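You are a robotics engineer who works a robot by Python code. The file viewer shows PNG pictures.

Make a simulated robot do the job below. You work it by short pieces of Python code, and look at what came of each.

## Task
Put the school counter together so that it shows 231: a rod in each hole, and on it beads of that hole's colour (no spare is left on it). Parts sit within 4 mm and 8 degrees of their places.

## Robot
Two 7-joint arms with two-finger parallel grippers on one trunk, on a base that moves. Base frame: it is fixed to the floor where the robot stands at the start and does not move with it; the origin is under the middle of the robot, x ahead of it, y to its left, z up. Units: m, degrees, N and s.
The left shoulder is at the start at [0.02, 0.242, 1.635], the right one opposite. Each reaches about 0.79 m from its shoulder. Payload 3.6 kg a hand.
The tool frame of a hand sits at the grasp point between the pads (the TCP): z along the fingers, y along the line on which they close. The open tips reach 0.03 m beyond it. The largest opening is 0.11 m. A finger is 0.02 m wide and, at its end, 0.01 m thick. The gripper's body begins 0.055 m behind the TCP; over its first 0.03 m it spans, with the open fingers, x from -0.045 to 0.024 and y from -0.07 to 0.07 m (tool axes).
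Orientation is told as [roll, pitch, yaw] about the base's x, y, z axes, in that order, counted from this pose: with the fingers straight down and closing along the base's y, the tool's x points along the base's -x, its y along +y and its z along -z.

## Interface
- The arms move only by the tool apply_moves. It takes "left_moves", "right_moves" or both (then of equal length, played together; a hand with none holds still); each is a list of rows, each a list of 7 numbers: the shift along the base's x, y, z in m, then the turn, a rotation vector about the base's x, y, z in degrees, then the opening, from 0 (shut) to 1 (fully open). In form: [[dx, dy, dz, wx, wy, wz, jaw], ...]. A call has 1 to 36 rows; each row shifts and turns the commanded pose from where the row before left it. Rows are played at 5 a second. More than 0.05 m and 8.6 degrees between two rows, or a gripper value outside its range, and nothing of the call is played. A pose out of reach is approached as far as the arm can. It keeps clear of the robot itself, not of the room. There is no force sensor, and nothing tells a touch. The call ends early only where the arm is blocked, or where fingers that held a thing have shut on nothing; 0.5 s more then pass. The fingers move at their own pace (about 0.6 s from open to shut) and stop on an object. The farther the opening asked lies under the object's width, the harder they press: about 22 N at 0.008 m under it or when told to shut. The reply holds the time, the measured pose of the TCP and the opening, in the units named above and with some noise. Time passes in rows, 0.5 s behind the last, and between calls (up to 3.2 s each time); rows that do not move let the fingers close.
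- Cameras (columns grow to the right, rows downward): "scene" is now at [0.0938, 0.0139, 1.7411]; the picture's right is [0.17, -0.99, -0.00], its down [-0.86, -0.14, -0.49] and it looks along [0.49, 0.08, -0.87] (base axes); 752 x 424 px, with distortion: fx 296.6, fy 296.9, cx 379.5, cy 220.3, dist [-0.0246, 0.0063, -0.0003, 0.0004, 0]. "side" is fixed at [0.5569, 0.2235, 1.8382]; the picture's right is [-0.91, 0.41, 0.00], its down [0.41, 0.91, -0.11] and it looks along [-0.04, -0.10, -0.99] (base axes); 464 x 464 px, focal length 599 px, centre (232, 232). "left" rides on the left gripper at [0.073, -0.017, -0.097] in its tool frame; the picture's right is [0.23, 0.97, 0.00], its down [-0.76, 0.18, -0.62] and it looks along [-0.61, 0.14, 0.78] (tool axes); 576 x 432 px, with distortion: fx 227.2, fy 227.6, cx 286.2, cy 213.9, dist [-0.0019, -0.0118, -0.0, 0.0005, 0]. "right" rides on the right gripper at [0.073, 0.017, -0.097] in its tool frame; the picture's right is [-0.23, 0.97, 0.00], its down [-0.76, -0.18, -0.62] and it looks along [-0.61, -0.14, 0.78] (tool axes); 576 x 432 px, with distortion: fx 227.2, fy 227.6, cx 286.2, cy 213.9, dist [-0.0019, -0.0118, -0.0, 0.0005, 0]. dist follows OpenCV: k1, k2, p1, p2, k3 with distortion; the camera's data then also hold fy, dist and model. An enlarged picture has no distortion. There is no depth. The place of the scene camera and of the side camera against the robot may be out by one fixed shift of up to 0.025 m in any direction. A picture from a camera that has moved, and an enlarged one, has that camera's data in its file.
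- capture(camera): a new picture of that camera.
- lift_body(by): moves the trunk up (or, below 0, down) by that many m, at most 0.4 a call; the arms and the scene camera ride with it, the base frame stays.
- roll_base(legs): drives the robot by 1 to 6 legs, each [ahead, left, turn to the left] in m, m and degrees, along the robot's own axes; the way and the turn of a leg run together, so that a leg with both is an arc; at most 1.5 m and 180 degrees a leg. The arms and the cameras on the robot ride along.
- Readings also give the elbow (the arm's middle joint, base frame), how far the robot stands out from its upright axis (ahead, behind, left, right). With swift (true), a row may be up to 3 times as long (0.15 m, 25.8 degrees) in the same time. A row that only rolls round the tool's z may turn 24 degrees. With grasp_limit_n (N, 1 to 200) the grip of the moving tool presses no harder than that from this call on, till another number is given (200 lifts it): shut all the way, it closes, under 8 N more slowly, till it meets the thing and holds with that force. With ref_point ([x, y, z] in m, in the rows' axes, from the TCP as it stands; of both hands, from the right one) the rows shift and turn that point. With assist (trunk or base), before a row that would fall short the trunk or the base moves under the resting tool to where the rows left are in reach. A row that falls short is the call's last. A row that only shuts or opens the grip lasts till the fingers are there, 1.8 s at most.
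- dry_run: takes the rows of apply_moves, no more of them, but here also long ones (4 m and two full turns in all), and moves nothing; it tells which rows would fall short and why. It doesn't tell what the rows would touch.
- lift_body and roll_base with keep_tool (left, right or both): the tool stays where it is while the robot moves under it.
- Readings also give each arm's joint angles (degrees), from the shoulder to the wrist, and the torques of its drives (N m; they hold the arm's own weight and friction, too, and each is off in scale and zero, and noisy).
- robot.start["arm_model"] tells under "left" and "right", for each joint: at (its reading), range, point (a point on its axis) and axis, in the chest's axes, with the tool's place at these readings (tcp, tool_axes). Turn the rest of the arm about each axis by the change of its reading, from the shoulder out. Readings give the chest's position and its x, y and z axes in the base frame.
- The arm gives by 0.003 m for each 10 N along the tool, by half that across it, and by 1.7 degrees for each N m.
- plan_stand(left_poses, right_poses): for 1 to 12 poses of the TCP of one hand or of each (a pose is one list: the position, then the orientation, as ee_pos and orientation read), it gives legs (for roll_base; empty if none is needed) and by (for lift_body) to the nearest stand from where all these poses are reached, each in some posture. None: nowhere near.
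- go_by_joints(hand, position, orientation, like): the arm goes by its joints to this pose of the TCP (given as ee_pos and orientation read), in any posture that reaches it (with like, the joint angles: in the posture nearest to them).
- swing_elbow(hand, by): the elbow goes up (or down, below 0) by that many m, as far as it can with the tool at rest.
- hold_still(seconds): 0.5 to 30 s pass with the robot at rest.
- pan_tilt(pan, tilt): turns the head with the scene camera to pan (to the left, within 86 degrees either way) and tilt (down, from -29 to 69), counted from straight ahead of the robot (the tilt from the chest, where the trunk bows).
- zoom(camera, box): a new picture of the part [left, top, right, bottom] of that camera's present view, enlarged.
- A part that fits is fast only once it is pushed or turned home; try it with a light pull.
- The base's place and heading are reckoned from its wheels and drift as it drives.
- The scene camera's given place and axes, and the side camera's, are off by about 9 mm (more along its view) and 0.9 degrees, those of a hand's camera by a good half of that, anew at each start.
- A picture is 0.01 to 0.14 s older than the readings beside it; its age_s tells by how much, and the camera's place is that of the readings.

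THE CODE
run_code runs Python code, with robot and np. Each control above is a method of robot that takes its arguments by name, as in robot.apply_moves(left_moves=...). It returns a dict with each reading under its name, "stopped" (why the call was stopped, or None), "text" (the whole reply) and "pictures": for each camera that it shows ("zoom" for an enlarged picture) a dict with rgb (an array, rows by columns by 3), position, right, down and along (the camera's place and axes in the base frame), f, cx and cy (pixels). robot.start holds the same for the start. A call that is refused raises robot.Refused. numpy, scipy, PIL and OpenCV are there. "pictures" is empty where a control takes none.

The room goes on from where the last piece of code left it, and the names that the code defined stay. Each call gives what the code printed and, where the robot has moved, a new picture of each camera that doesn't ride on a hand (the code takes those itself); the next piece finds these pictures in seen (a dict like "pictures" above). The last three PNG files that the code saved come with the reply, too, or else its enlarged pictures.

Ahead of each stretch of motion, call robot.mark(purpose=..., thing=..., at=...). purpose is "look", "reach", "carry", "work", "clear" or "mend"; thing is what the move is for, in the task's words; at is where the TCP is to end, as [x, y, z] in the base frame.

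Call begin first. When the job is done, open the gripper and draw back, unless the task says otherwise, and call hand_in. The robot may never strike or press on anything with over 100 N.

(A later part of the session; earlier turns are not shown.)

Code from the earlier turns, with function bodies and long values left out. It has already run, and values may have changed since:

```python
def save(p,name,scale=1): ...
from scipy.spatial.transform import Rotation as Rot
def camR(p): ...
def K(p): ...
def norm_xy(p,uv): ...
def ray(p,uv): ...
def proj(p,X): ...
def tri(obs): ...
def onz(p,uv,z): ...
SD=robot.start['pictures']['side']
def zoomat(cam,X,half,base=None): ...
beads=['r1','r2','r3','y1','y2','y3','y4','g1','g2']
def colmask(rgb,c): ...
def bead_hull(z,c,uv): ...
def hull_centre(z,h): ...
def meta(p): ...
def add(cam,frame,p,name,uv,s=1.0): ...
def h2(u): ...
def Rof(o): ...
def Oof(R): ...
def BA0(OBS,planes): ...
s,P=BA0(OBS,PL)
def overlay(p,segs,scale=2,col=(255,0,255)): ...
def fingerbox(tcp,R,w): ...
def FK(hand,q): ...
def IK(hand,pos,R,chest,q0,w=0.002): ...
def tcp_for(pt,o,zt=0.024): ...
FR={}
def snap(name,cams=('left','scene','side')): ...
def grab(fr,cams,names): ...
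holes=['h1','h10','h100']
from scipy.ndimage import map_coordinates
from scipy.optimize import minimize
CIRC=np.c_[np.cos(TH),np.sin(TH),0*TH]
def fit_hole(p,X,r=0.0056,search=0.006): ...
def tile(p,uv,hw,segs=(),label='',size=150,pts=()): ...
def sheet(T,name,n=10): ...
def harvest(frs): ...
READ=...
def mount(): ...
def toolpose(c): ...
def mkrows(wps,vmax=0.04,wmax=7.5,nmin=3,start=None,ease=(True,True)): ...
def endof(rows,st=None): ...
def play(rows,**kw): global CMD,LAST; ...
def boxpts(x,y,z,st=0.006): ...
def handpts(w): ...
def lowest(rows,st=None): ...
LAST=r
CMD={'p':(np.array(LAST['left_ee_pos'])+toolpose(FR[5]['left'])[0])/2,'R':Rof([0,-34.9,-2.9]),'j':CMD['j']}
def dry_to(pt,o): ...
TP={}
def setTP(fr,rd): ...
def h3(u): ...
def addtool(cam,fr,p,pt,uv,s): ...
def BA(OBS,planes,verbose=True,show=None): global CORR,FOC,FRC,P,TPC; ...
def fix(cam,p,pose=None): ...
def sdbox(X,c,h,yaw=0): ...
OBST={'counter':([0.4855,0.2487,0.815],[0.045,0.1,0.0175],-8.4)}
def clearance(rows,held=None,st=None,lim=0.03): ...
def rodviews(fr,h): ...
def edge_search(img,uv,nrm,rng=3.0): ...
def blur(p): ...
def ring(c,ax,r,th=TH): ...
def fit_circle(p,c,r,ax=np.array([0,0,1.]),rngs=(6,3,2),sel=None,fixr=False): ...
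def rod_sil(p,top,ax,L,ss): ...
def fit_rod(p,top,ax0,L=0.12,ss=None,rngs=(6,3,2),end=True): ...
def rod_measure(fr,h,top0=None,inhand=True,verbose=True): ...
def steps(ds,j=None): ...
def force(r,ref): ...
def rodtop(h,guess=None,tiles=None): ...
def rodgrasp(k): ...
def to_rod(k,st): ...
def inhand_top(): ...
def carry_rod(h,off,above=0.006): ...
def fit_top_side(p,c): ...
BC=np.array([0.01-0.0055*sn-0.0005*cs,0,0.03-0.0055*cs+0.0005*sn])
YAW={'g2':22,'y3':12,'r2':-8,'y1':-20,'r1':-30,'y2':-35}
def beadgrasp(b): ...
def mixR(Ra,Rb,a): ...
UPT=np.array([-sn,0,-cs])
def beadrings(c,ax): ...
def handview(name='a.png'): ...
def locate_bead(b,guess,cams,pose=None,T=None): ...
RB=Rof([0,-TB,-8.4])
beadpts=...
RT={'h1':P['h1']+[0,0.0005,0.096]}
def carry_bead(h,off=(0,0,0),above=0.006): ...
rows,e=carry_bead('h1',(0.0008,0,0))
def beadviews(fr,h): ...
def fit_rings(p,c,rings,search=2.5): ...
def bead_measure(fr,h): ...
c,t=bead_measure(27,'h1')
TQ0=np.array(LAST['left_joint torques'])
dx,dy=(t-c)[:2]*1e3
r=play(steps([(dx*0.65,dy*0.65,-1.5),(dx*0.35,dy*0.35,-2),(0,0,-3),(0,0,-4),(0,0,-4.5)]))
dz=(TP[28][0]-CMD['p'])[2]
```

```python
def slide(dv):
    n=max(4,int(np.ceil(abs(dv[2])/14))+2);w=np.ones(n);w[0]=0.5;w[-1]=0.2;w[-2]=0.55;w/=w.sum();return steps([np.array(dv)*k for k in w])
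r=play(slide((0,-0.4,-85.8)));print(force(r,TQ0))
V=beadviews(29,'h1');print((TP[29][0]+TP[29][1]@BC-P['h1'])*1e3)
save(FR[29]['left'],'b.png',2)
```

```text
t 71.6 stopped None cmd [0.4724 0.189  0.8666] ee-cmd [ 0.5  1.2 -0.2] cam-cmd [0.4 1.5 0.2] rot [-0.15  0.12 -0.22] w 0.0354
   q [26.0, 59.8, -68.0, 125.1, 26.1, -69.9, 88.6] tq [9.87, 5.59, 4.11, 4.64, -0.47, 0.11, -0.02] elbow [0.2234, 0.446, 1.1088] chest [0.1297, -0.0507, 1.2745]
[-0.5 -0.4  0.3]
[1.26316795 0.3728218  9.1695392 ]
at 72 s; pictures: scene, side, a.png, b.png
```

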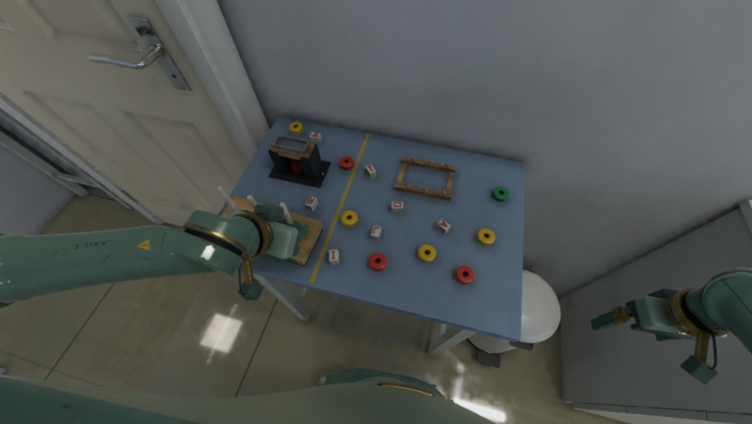

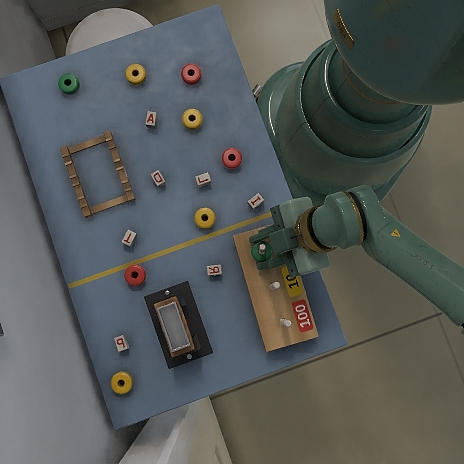

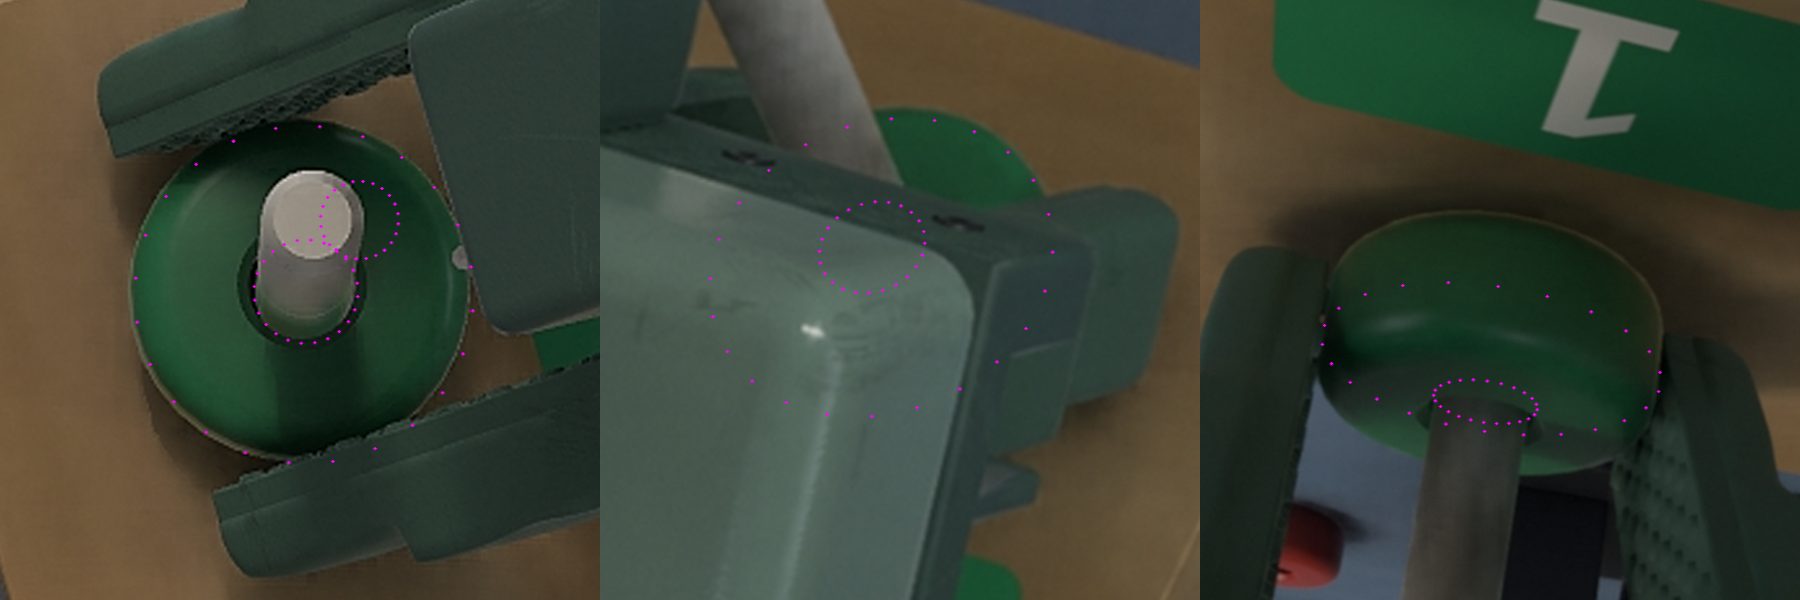

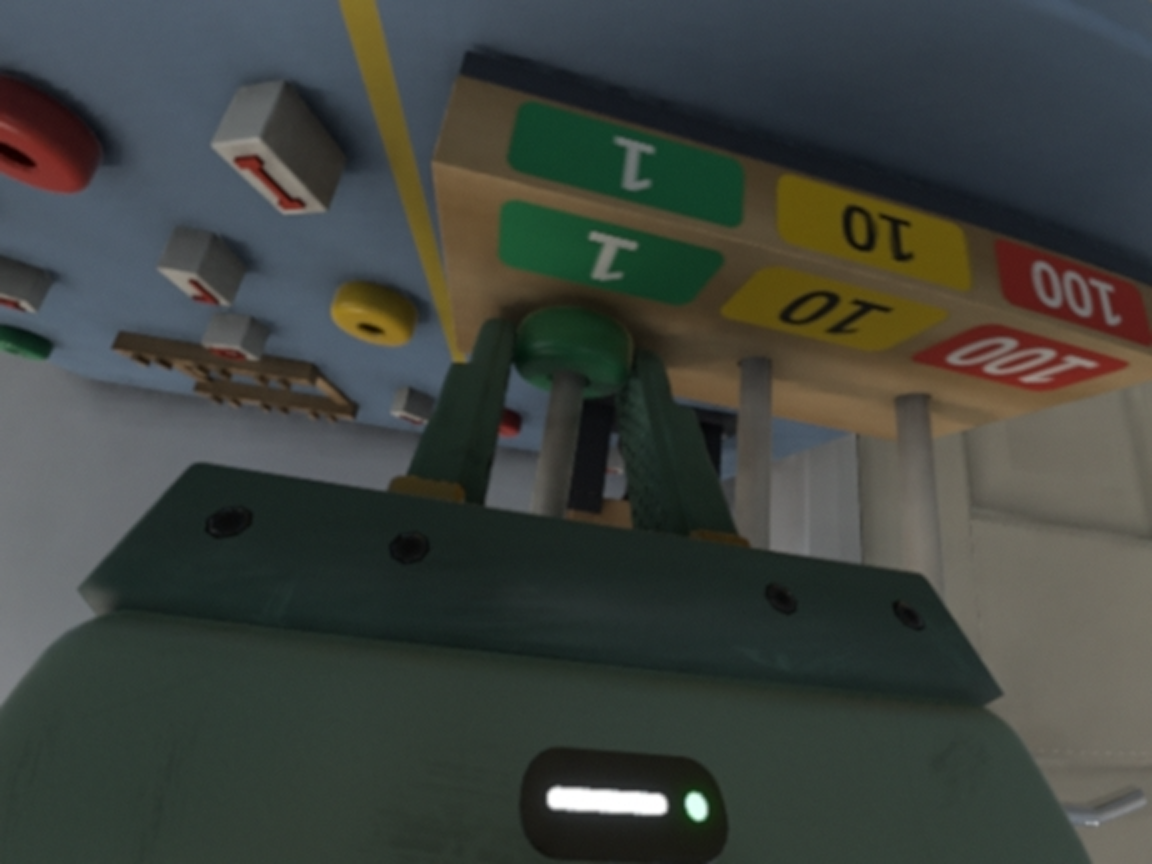

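```python
OBST['on_h1']=(P['h1']+[0,0,0.008],[0.015,0.015,0.008],-8)
for b in beads:
    if 'bead_'+b in OBST: OBST['bead_'+b]=(P[b],[0.014,0.014,0.008],0)
def check_bead(b):
    f=fix('side',zoomat('side',P[b],38.7,fix('side',SD)));c,q=fit_rings(f,P[b],[(0.0055,0.007),(0.0065,0.008)],1.0)
    m=colmask(f['rgb'],b[0]);uv=proj(f,c+[0,0,0.008]+CIRC*0.012).round().astype(int);fr=m[uv[:,1],uv[:,0]].mean()
    print(b,'shift',((c-P[b])*1e3).round(2),'score',round(q,2),'colour',fr);return fr>0.9
for b in('y3','y1','y2','r1','r2'): check_bead(b)
FW=np.array([np.cos(np.radians(-8.4)),np.sin(np.radians(-8.4)),0])
def to_bead(b,st):
    gp,gR=beadgrasp(b);p1=st['p']-FW*0.036+[0,0,0.03]
    p2=p1+[0,-0.075,0.008];p2[1]=min(p2[1],0.115);p2[0]-=(p1[1]-p2[1])*0.1;p2[2]=0.9
    return mkrows([(p1,st['R'],0.046),(p2,mixR(st['R'],gR,0.25),0.05),(gp+[-0.004,0,0.035],gR,0.05),(gp,gR,0.05)],vmax=0.03,start=st)
YAW['y3']=3
pre=steps([(-1.2,0.2,-1.2)])+steps([(0,0,0)],0.046/0.11)
st=endof(pre)[-1];rows,e=to_bead('y3',st);print(len(rows));clearance(rows,st=st);print(robot.dry_run(left_moves=pre+rows)['text'])
```

```text
y3 shift [-0.03 -0.1   0.  ] score 6.47 colour 1.0
y1 shift [-0.05  0.13  0.  ] score 7.64 colour 1.0
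y2 shift [0.03 0.22 0.  ] score 7.8 colour 1.0
r1 shift [0.05 0.08 0.  ] score 7.1 colour 1.0
r2 shift [ 0.01 -0.01  0.  ] score 6.27 colour 1.0
13
   ('hand', 'counter') {0: 4, 1: 10, 2: 22, 7: 28, 8: 22, 9: 22, 10: 16, 11: 12, 12: 11}
   ('hand', 'rod_h1') {0: 9, 1: 17, 2: 18, 3: 16, 4: 17, 5: 29, 7: 23, 8: 19, 9: 21, 10: 23, 11: 23, 12: 23}
   ('hand', 'rod_h10') {0: 9, 1: 15, 2: 21}
   ('hand', 'on_h1') {0: 7, 1: 7, 2: 12, 3: 27, 4: 29, 11: 22, 12: 19}
   ('hand', 'blkL') {8: 30, 9: 19, 10: 13, 11: 7, 12: 6}
   ('hand', 'bead_y3') {9: 22, 10: 11, 11: 10, 12: 10}
   ('hand', 'table') {10: 18, 11: 7, 12: 4}
every row is in reach
at 72 s; pictures: scene, side, 505_zoom.png, 506_zoom.png, 507_zoom.png
```

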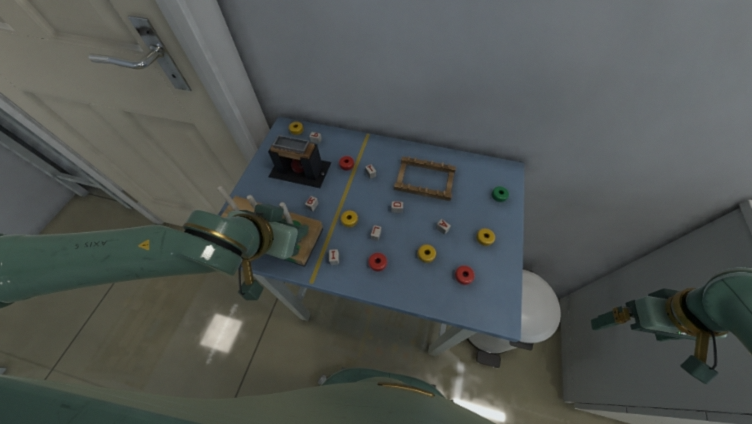

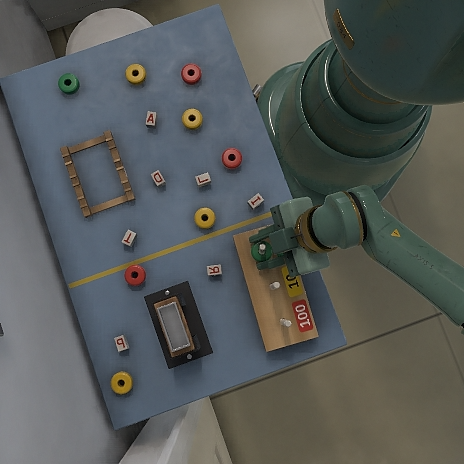

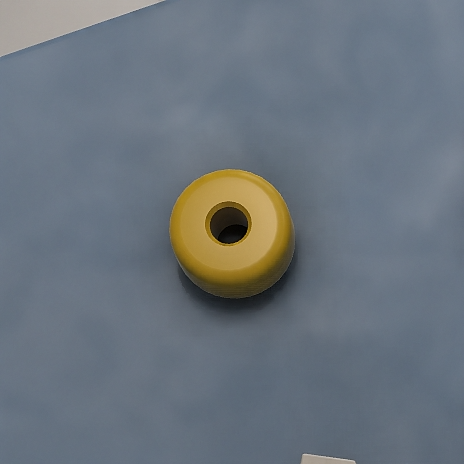

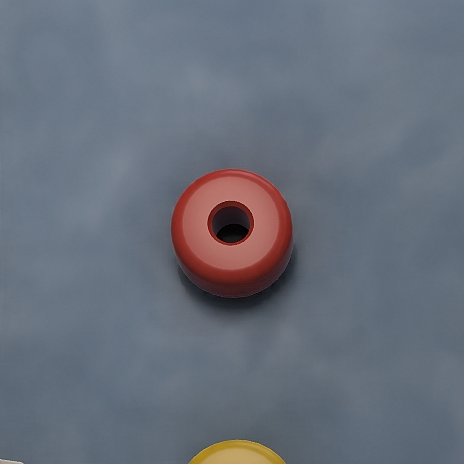

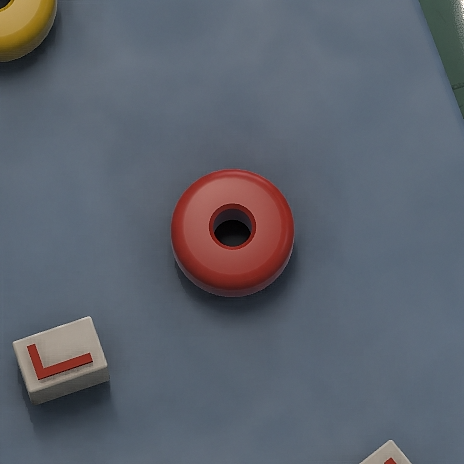

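```python
OBST['blkL']=(OBST['blkL'][0],[0.013,0.0095,0.013],-6)
def to_bead(b,st):
    gp,gR=beadgrasp(b);gp=gp+gR[:,2]*[1,1,0]*0.001;p1=st['p']-FW*0.04+[0,0,0.025]
    p2=p1+[0,-0.075,0.008];p2[1]=min(p2[1],0.11);p2[0]-=(p1[1]-p2[1])*0.1;p2[2]=0.9
    return mkrows([(p1,st['R'],0.046),(p2,mixR(st['R'],gR,0.25),0.05),(gp+[-0.004,0,0.035],gR,0.05),(gp,gR,0.05)],vmax=0.028,start=st)
YAW['y3']=8
rows,e=to_bead('y3',st);clearance(rows,st=st,lim=0.022);t=robot.dry_run(left_moves=pre+rows)['text'];assert 'every row' in t
r=play(pre[:1])
robot.mark(purpose='clear',thing='green bead',at=(st['p']-FW*0.04+[0,0,0.025]).tolist())
r=play(pre[1:])
robot.mark(purpose='reach',thing='yellow bead',at=e['p'].tolist())
r=play(rows);d=snap(30);setTP(30,READ[-1]);Zg=handview()
def rodtops_side():
    T=[]
    for h in holes:
        f=fix('side',zoomat('side',P[h]+[0,0,0.096],38.7,fix('side',SD)));c,_,e,q=fit_top_side(f,P[h]+[0,0,0.096]);print(h,((c-P[h])*1e3).round(2),len(q),round(e,2))
        if len(q)>45: RT[h]=c
        T.append(tile(f,proj(f,c)[0],100,pts=proj(f,c+CIRC[::4]*0.0038),size=400,label=h))
    sheet(T,'c.png',3)
rodtops_side()
```

```text
('hand', 'counter') {0: 4, 1: 8, 2: 17, 9: 22, 10: 21, 11: 15, 12: 13, 13: 13}
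   ('hand', 'rod_h1') {0: 9, 1: 16, 2: 18, 3: 20, 4: 21}
   ('hand', 'rod_h10') {0: 9, 1: 15, 2: 21}
   ('hand', 'on_h1') {0: 7, 1: 7, 2: 10}
   ('hand', 'bead_y3') {10: 20, 11: 11, 12: 9, 13: 9}
   ('hand', 'blkL') {11: 15, 12: 11, 13: 10}
   ('hand', 'table') {11: 17, 12: 7, 13: 4}
t 72.1 stopped None cmd [0.4712 0.1892 0.8654] ee-cmd [0.  0.8 0.5] cam-cmd [1.  1.4 0.1] rot [-0.16  0.02 -0.22] w 0.0354
   q [25.8, 59.9, -68.1, 124.9, 25.6, -69.5, 88.6] tq [9.21, 6.36, 3.95, 5.0, -0.46, 0.1, -0.01] elbow [0.2234, 0.446, 1.1088] chest [0.1297, -0.0507, 1.2744]
t 72.7 stopped None cmd [0.4712 0.1892 0.8654] ee-cmd [ 0.2  0.9 -0. ] cam-cmd [ 1.2  1.5 -0.3] rot [-0.15  0.12 -0.32] w 0.0464
   q [25.8, 59.8, -68.1, 124.8, 25.6, -69.5, 88.5] tq [10.28, 5.6, 3.93, 5.14, -0.44, 0.06, 0.06] elbow [0.2234, 0.446, 1.1088] chest [0.1298, -0.0507, 1.2744]
t 75.8 stopped None cmd [0.5361 0.092  0.8321] ee-cmd [ 0.   1.3 -0.1] cam-cmd [-0.5  1.2  0.6] rot [ 0.17 -0.08 -0.28] w 0.0494
   q [29.6, 30.4, -65.8, 104.8, 27.5, -92.1, 102.9] tq [12.82, 1.04, 3.99, 6.01, -0.57, 0.05, 0.0] elbow [0.2811, 0.3222, 1.0209] chest [0.1297, -0.0512, 1.2723]
bore vs nominal (fwd,left) [-0.56 -0.46] r 5.13 0.46
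h1 [-0.34  0.23 96.  ] 60 0.09
h10 [ 0.1   0.43 96.  ] 60 0.12
h100 [ 0.23  0.16 96.  ] 60 0.12
at 76 s; pictures: scene, side, a.png, c.png
```

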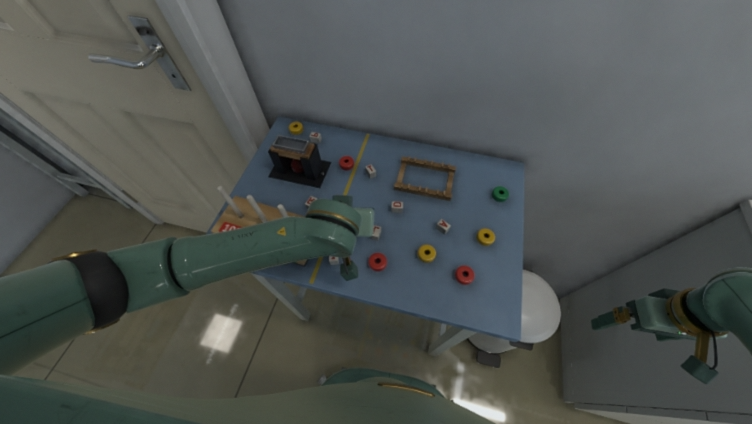

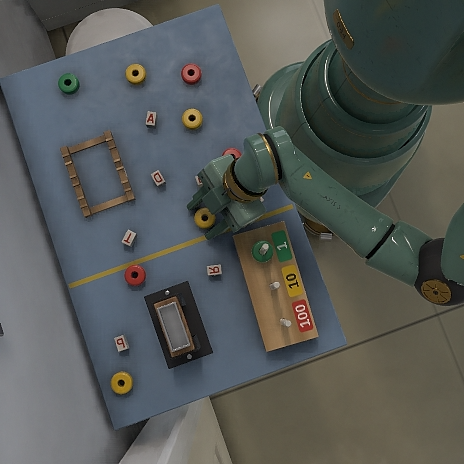

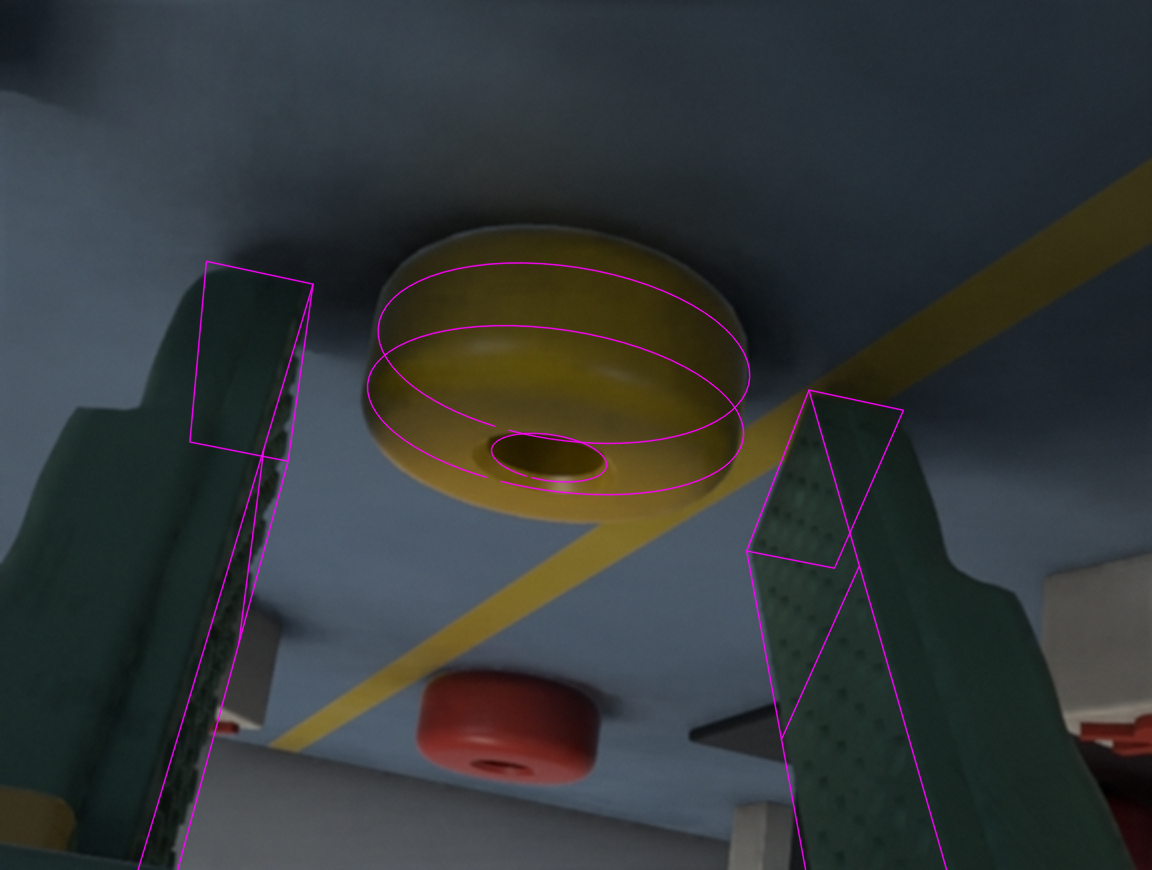

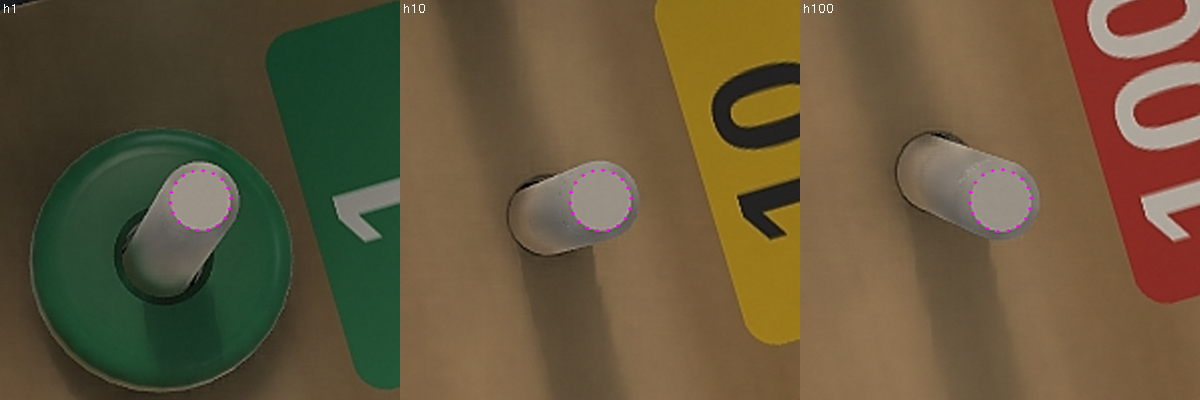

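```python
r=play([[0,0,0,0,0,0,0.0]]);Zg=handview();del OBST['bead_y3']
def carry_bead(h,off=(0,0,0),above=0.006,rise=0.03,fm=0.45):
    pe=RT[h]+[0,0,0.008+above]-RB@BC-np.array(off);p0=CMD['p']
    pm=p0*(1-fm)+pe*fm;pm[2]=pe[2]+0.016
    dirn=(p0-pe)*[1,1,0];dirn/=np.linalg.norm(dirn)
    return mkrows([(p0+[0,0,rise],CMD['R'],0),(pm,mixR(CMD['R'],RB,fm+0.1),0),(pe+dirn*0.016+[0,0,0.015],RB,0),(pe,RB,0)],vmax=0.03)
rows,e=carry_bead('h10',(-0.001,0.0009,-0.0007),rise=0.09,fm=0.25);print(len(rows));clearance(rows,(beadpts,0.036),lim=0.03);print(robot.dry_run(left_moves=rows+steps([(0,0,-25)]*4))['text'])
```

```text
t 76.4 stopped None cmd [0.5361 0.092  0.8321] ee-cmd [0.3 1.3 0.1] cam-cmd [-0.2  1.1  0.8] rot [ 0.08  0.01 -0.44] w 0.0349
   q [29.6, 30.4, -65.8, 104.9, 27.6, -92.2, 102.8] tq [14.01, 0.88, 3.94, 5.76, -0.49, -0.04, 0.01] elbow [0.2811, 0.3222, 1.0209] chest [0.1297, -0.0512, 1.2723]
bore vs nominal (fwd,left) [ 0.05 -0.02] r 5.17 0.45
14
   ('hand', 'counter') {0: 20, 1: 21, 2: 27}
   ('hand', 'blkL') {0: 17, 1: 19, 2: 30}
   ('hand', 'table') {0: 6, 1: 14}
   ('hand', 'rod_h1') {0: 28, 1: 28, 2: 28, 3: 28, 10: 26, 11: 25, 12: 27, 13: 27}
   ('hand', 'on_h1') {0: 25}
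   ('held', 'table') {0: 3, 1: 12}
   ('held', 'rod_h1') {8: 30, 9: 24, 10: 25}
   ('hand', 'rod_h10') {10: 25, 11: 21, 12: 16, 13: 15}
   ('held', 'rod_h10') {10: 23, 11: 18, 12: 10, 13: 7}
   ('hand', 'rod_h100') {13: 29}
every row is in reach
at 76 s; pictures: scene, side, a.png
```

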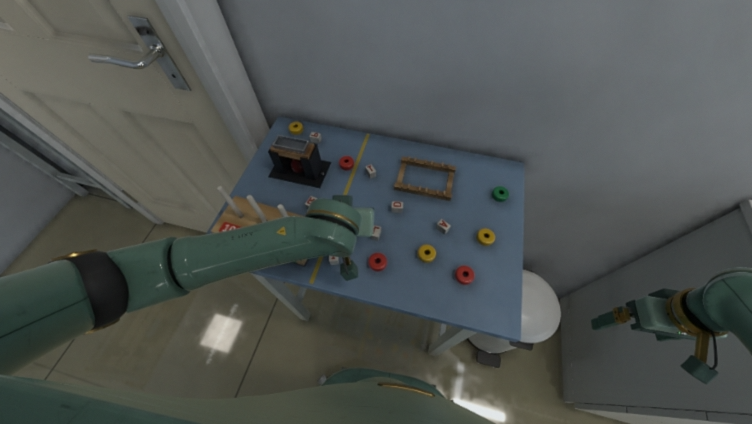

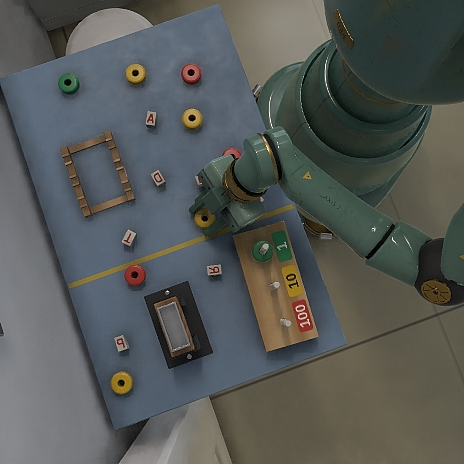

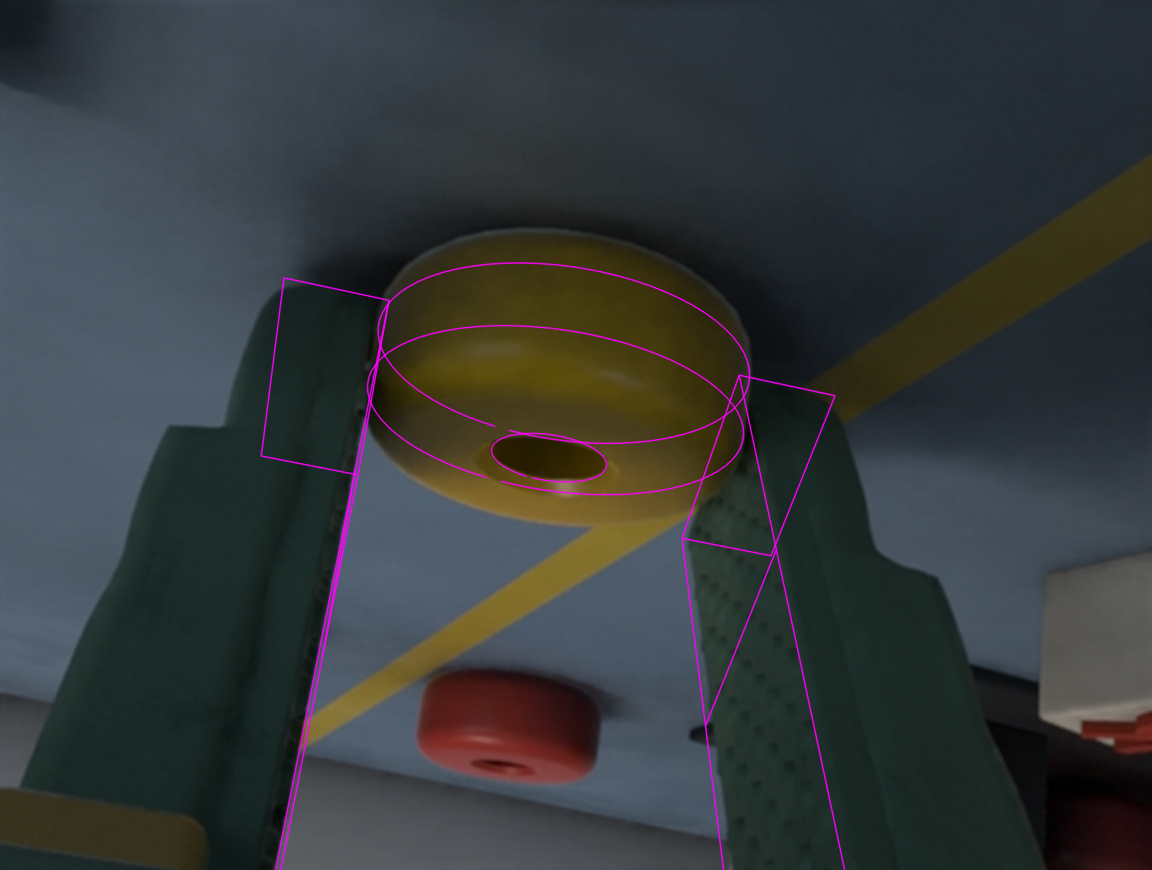

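```python
robot.mark(purpose='carry',thing='yellow bead',at=(e['p']-[0,0,0.102]).tolist())
r=play(rows);V=beadviews(31,'h10');c,t=bead_measure(31,'h10')
```

```text
t 79.5 stopped None cmd [0.4813 0.2488 0.9681] ee-cmd [ 0.5 -0.5 -0.3] cam-cmd [1.5 0.4 1.2] rot [-0.12 -0.29  0.04] w 0.0349
   q [17.1, 74.8, -42.8, 136.6, 46.3, -69.7, 78.0] tq [8.66, 8.76, 4.93, 3.94, -0.4, 0.09, 0.03] elbow [0.1913, 0.4886, 1.1802] chest [0.1299, -0.0502, 1.2742]
bead vs model [-1.93  0.34  0.  ] 5.28 rod vs before [-0.04 -0.02  0.  ] 6.32 bead-rod [ 0.2  -0.63 15.21] bead vs cmd [-0.84  0.25  0.51]
at 80 s; pictures: scene, side, a.png
```

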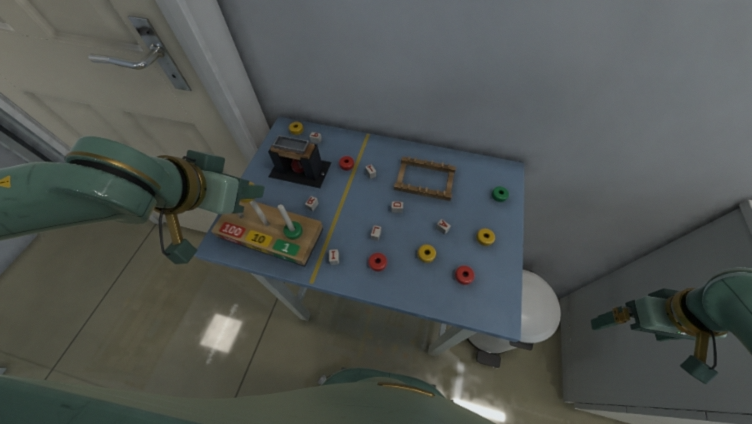

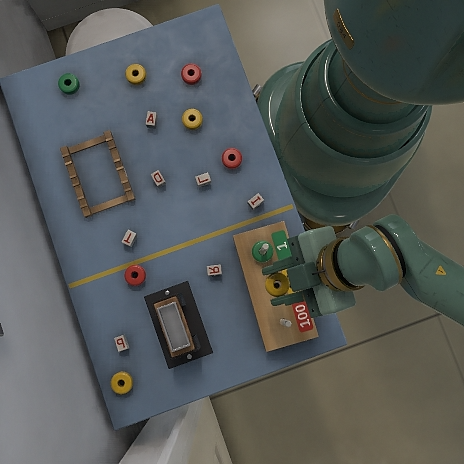

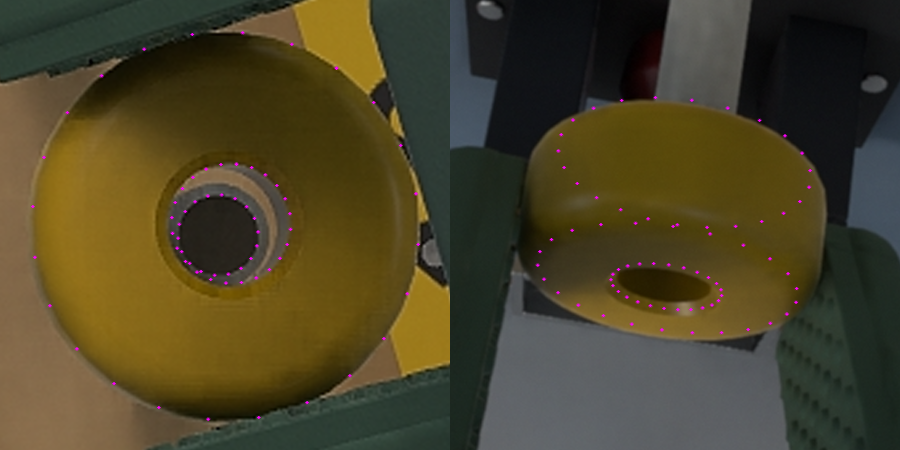

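```python
def thread(h,n,c,t,fr,drift=(-0.7,0)):
    global TQ0
    TQ0=np.array(LAST['left_joint torques']);dx,dy=(t-c)[:2]*1e3;assert abs(dx)<3.5 and abs(dy)<3.5
    r=play(steps([(dx*0.65,dy*0.65,-2),(dx*0.35,dy*0.35,-2.5),(0,0,-3),(0,0,-4),(0,0,-4.5)]));F=force(r,TQ0)
    snap(fr);setTP(fr,READ[-1]);dz=(TP[fr][0]-CMD['p'])[2]
    zl=robot.zoom(camera='left',box=[200,95,380,230])['pictures']['zoom'];z0=FR[fr-1]['V']['l']
    col={'h1':'g','h10':'y','h100':'r'}[h];sl=np.s_[170:350,175:385]
    m0,m1=colmask(z0['rgb'],col)[sl]>0,colmask(zl['rgb'],col)[sl]>0;iou=(m0&m1).sum()/(m0|m1).sum()
    print('force',F,'dz',round(dz*1e3,2),'bead unchanged in hand',round(iou,3))
    if dz>0.002 or F[2]<-5 or iou<0.85:
        save(np.hstack([z0['rgb'],zl['rgb']]),'a.png');return False
    zt=P[h][2]+0.008+0.016*n+0.0002;down=(zt-(CMD['p']+CMD['R']@BC)[2])*1e3;k=abs(down)/96
    lean=(P[h]-t)[:2]*1e3*k+np.array(drift)*k
    r=play(slide((lean[0],lean[1],down)));print(force(r,TQ0))
    beadviews(fr+1,h);print('bead centre over hole',((TP[fr+1][0]+TP[fr+1][1]@BC-P[h])*1e3).round(1));return True
thread('h10',0,c,t,32)
```

```text
t 80.9 stopped None cmd [0.4811 0.2494 0.9521] ee-cmd [-0.5  1.1 -1.4] cam-cmd [ 0.2  1.4 -1.1] rot [-0.12 -0.29  0.04] w 0.0349
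   q [15.3, 73.6, -43.7, 134.6, 42.9, -67.6, 77.5] tq [8.29, 8.15, 4.83, 3.8, -0.45, 0.12, 0.08] elbow [0.1917, 0.4854, 1.1738] chest [0.1299, -0.0502, 1.2742]
force [ 1.  -0.4 -1.1] dz -1.22 bead unchanged in hand 0.976
t 83.0 stopped None cmd [0.4804 0.249  0.8656] ee-cmd [-1.3  0.9 -0.1] cam-cmd [0.4 0.9 0.9] rot [ 0.01 -0.51  0.06] w 0.0349
   q [9.4, 64.5, -47.3, 121.9, 27.9, -58.1, 74.3] tq [5.77, 7.9, 3.06, 4.27, 0.02, 0.16, 0.08] elbow [0.1837, 0.4652, 1.1221] chest [0.1298, -0.0504, 1.2743]
[-3.1 -0.9 -1.4]
bead centre over hole [-0.1  0.7  8.7]
at 83 s; pictures: scene, side, a.png
```

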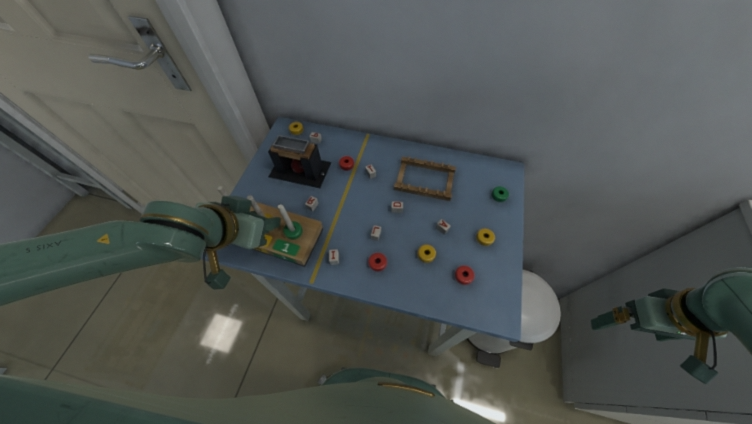

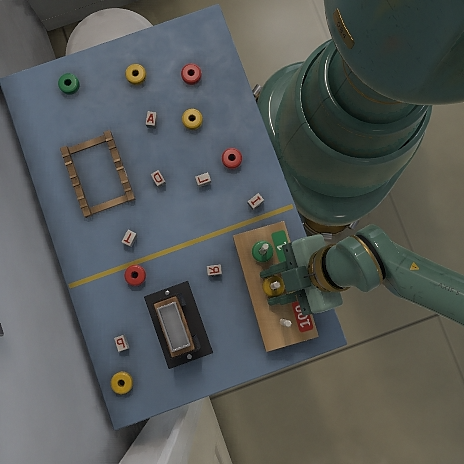

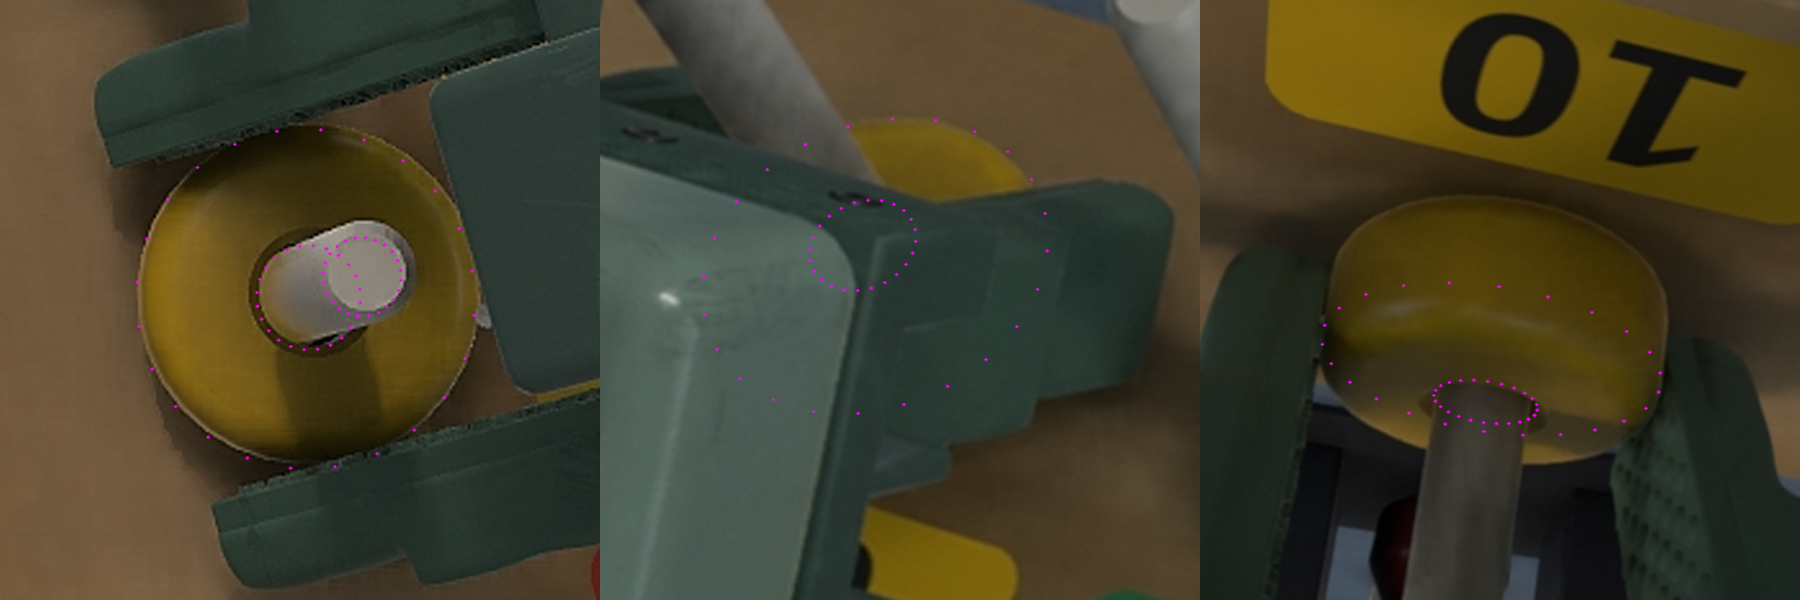

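```python
OBST['on_h10']=(P['h10']+[0,0,0.008],[0.015,0.015,0.008],-8)
def to_bead(b,st):
    gp,gR=beadgrasp(b);gp=gp+gR[:,2]*[1,1,0]*0.001;p1=st['p']-FW*0.04+[0,0,0.022]
    p2=p1.copy();p2[1]=0.11;p2[0]-=(p1[1]-p2[1])*0.12;p2[2]=max(0.9,p1[2])
    return mkrows([(p1,st['R'],0.046),(p2,mixR(st['R'],gR,0.15),0.05),(gp+[-0.003,0.003,0.035],gR,0.05),(gp,gR,0.05)],vmax=0.03,start=st)
def plan_next(b):
    global pre,st,rows,e
    assert check_bead(b)
    pre=steps([(0,0,0)],0.046/0.11);st=endof(pre)[-1];rows,e=to_bead(b,st);print(len(rows));clearance(rows,st=st,lim=0.025)
    t=robot.dry_run(left_moves=pre+rows)['text'];print(t);return 'every row' in t
YAW['y1']=-12
plan_next('y1')
save(np.zeros((8,8,3),np.uint8),'a.png')
```

```text
y1 shift [-0.05  0.13  0.  ] score 7.66 colour 1.0
18
   ('hand', 'counter') {0: 4, 1: 8, 2: 17}
   ('hand', 'rod_h1') {0: 9, 1: 17, 2: 24, 3: 23, 4: 24, 5: 21, 6: 21}
   ('hand', 'rod_h10') {0: 9, 1: 16, 2: 18, 3: 22, 4: 24}
   ('hand', 'rod_h100') {0: 9, 1: 15, 2: 21}
   ('hand', 'on_h1') {0: 8, 1: 13, 2: 15}
   ('hand', 'on_h10') {0: 7, 1: 6, 2: 10}
   ('hand', 'bead_y1') {14: 21, 15: 10, 16: 8, 17: 8}
   ('hand', 'table') {15: 18, 16: 7, 17: 4}
every row is in reach
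at 83 s; pictures: scene, side, a.png
```

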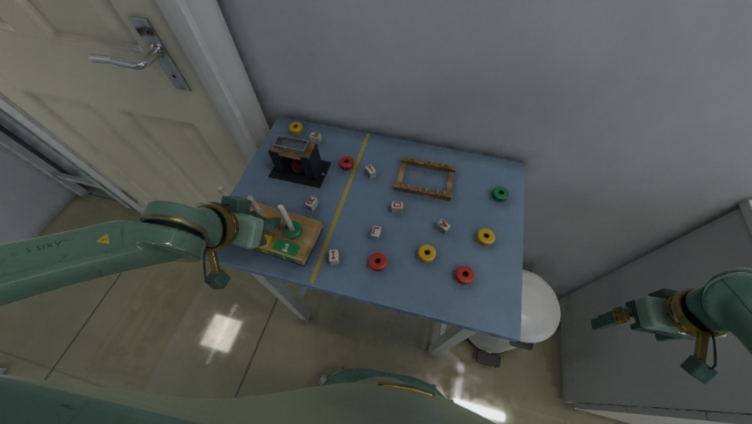

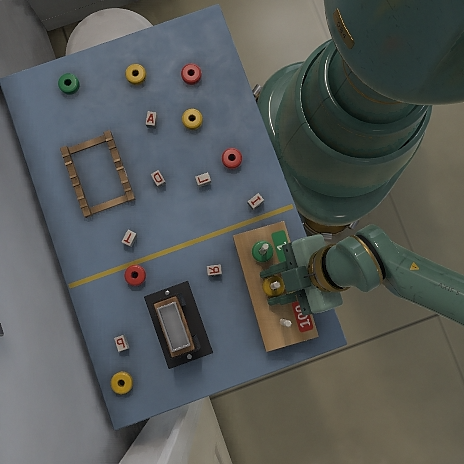

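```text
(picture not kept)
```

```python
NAME={'r':'red bead','y':'yellow bead','g':'green bead'}
def go_next(prev,b,fr):
    robot.mark(purpose='clear',thing=NAME[prev],at=(st['p']-FW*0.04+[0,0,0.022]).tolist())
    play(pre)
    robot.mark(purpose='reach',thing=NAME[b[0]],at=e['p'].tolist())
    play(rows);snap(fr);setTP(fr,READ[-1])
    z=robot.zoom(camera='left',box=[200,115,380,250])['pictures']['zoom'];pose=(np.zeros(3),CMD['R']);f=fix('left',z,pose);c=CMD['R']@BC
    ch,rad,q=fit_hole(f,c+[0,0,0.007],0.0055,0.005);o=(Rot.from_euler('z',-Oof(CMD['R'])[2],degrees=True).apply(ch-c)*1e3)[:2]
    print('bore vs nominal (fwd,left)',o.round(2),round(rad,2),round(q,2))
    save(overlay(f,beadrings(c,np.array([0,0,1.])),1),'a.png');rodtops_side()
    return q>0.3 and abs(o[0])<3.5 and abs(o[1])<3
ok=go_next('y','y1',34);print(ok)
```

```text
t 83.5 stopped None cmd [0.4804 0.249  0.8656] ee-cmd [-0.3  0.5 -1.6] cam-cmd [-0.   0.1 -1.5] rot [-0.01 -0.1  -0.3 ] w 0.0461
   q [9.7, 64.5, -47.6, 121.7, 28.6, -57.9, 73.5] tq [8.08, 7.84, 4.44, 4.98, -0.4, 0.11, 0.03] elbow [0.1822, 0.4658, 1.1225] chest [0.1298, -0.0502, 1.2742]
t 87.4 stopped None cmd [ 0.4847 -0.0744  0.8321] ee-cmd [ 1.5  1.4 -0.3] cam-cmd [0.8 0.1 0.6] rot [-0.1  -0.08  0.04] w 0.0496
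   q [22.5, 9.0, -66.6, 98.2, 17.1, -91.2, 84.8] tq [11.68, -4.18, 2.11, 7.31, -0.4, 0.13, 0.01] elbow [0.2555, 0.2139, 0.9771] chest [0.1308, -0.0507, 1.273]
bore vs nominal (fwd,left) [0.28 0.7 ] 5.07 0.54
h1 [-0.32  0.24 96.  ] 60 0.09
h10 [-0.48  0.19 96.  ] 60 0.08
h100 [ 0.22  0.16 96.  ] 60 0.11
True
at 87 s; pictures: scene, side, a.png, c.png
```

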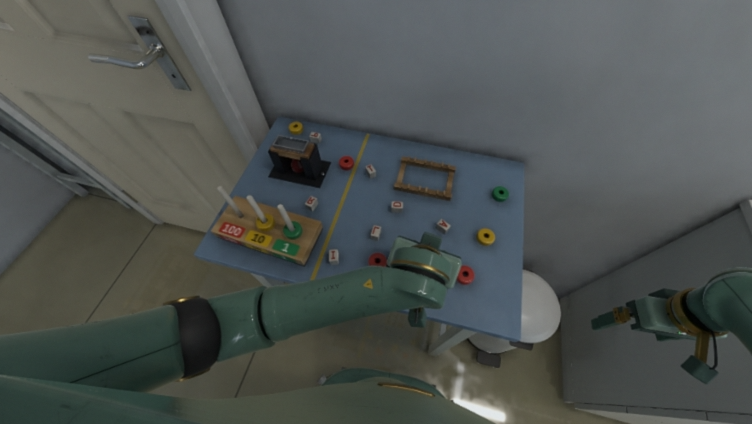

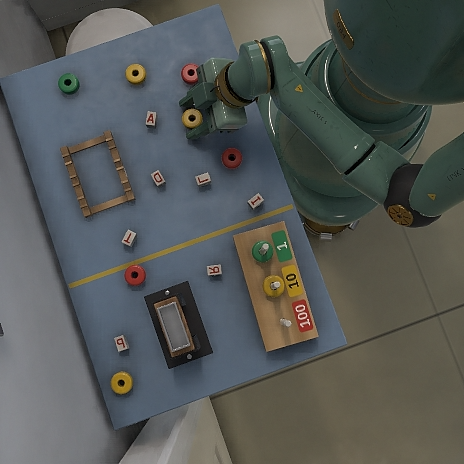

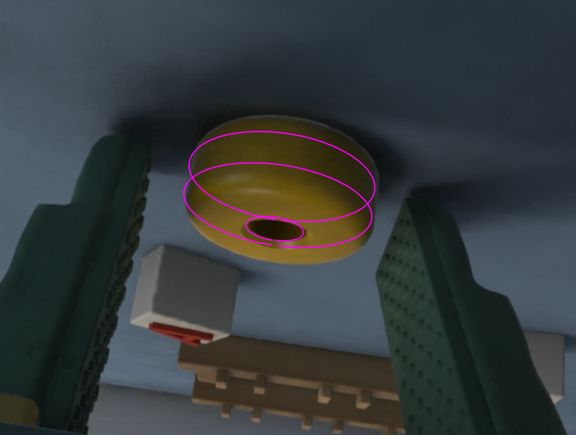

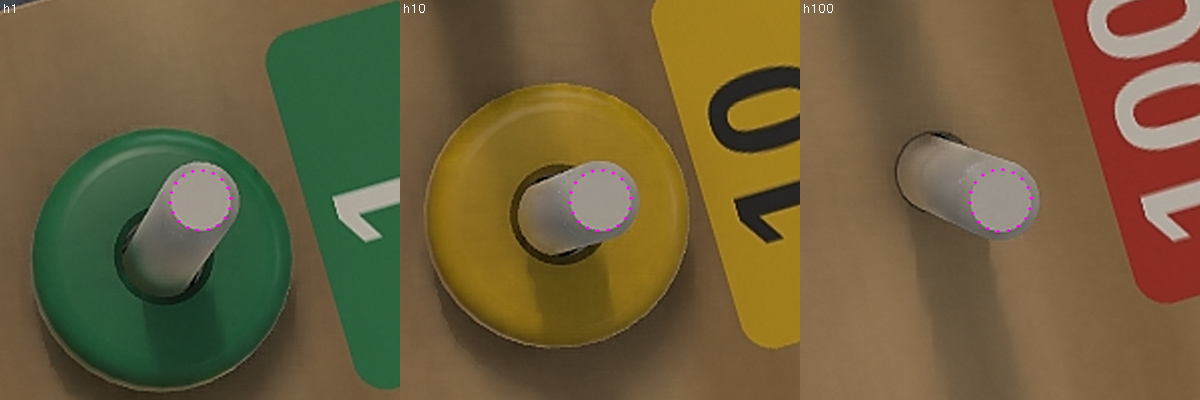

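```python
f=fix('scene',zoomat('scene',P['h10']+[0,0,0.02],35.4,fix('scene',FR[34]['scene'])))
for h,cc in(('h1','g'),('h10','y')):
    hh=bead_hull(f,cc,proj(f,P[h]+[0,0,0.008])[0]);uv,ext=hull_centre(f,hh);o,v=ray(f,uv);k=((P[h]-o)[:2]@v[:2])/(v[:2]@v[:2]);print(h,'bead centre',((o+v*k-P[h])*1e3).round(1))
def take(b,h,off,fr,**kw):
    global rows,e
    r=play([[0,0,0,0,0,0,0.0]]);assert 0.033<r['left_grip_width']<0.037;del OBST['bead_'+b]
    rows,e=carry_bead(h,off,**kw);print(len(rows));clearance(rows,(beadpts,0.036),lim=0.025)
    t=robot.dry_run(left_moves=rows+steps([(0,0,-25)]*4))['text'];assert 'every row' in t,t
    # the bead must be well over the rod tops whenever the hand is near a rod
    for q in endof(rows)[:-3]:
        X=np.vstack([handpts(0.036),beadpts])@q['R'].T+q['p']
        assert min(sdbox(X,np.array(OBST['rod_'+k][0]),np.array(OBST['rod_'+k][1])).min() for k in holes)>0.016
    robot.mark(purpose='carry',thing=NAME[b[0]],at=(e['p']-[0,0,0.102-0.016*NB[h]]).tolist())
    play(rows);beadviews(fr,h);return bead_measure(fr,h)
NB={'h1':1,'h10':1,'h100':0}
c,t=take('y1','h10',(-0.0008,0.0005,-0.0003),35,rise=0.025,fm=0.5)
```

```text
h1 bead centre [-0.   0.   9.2]
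h10 bead centre [  0.2  -0.2 -20.4]
t 88.3 stopped None cmd [ 0.4847 -0.0744  0.8321] ee-cmd [ 1.2  1.2 -0.2] cam-cmd [ 0.6 -0.1  0.8] rot [-0.24  0.05 -0.08] w 0.0355
   q [22.4, 9.0, -66.5, 98.3, 17.2, -91.3, 84.7] tq [11.92, -5.04, 2.27, 7.09, -0.43, 0.02, 0.02] elbow [0.2555, 0.2139, 0.9771] chest [0.1309, -0.0506, 1.273]
18
   ('hand', 'table') {0: 6, 1: 14}
   ('held', 'table') {0: 3, 1: 12}
   ('held', 'rod_h1') {12: 22, 13: 22, 14: 22}
   ('hand', 'rod_h1') {13: 25, 14: 24, 15: 24}
   ('hand', 'rod_h10') {14: 24, 15: 20, 16: 16, 17: 15}
   ('held', 'rod_h10') {14: 23, 15: 18, 16: 9, 17: 6}
t 92.2 stopped None cmd [0.4805 0.2489 0.9677] ee-cmd [-0.3 -0.7 -0.6] cam-cmd [ 1.1 -0.7  1.2] rot [-0.01 -0.1  -0.2 ] w 0.0355
   q [-5.7, 56.9, -11.9, 136.7, 53.4, -82.4, 61.3] tq [7.42, 7.86, 4.54, 4.9, -0.23, 0.25, 0.06] elbow [0.1487, 0.4508, 1.0934] chest [0.1307, -0.0503, 1.2735]
bead vs model [-2.01  0.72  0.  ] 5.08 rod vs before [-0.05 -0.03  0.  ] 5.83 bead-rod [-0.74 -0.5  14.61] bead vs cmd [-1.6  -0.04  0.31]
at 92 s; pictures: scene, side, a.png
```

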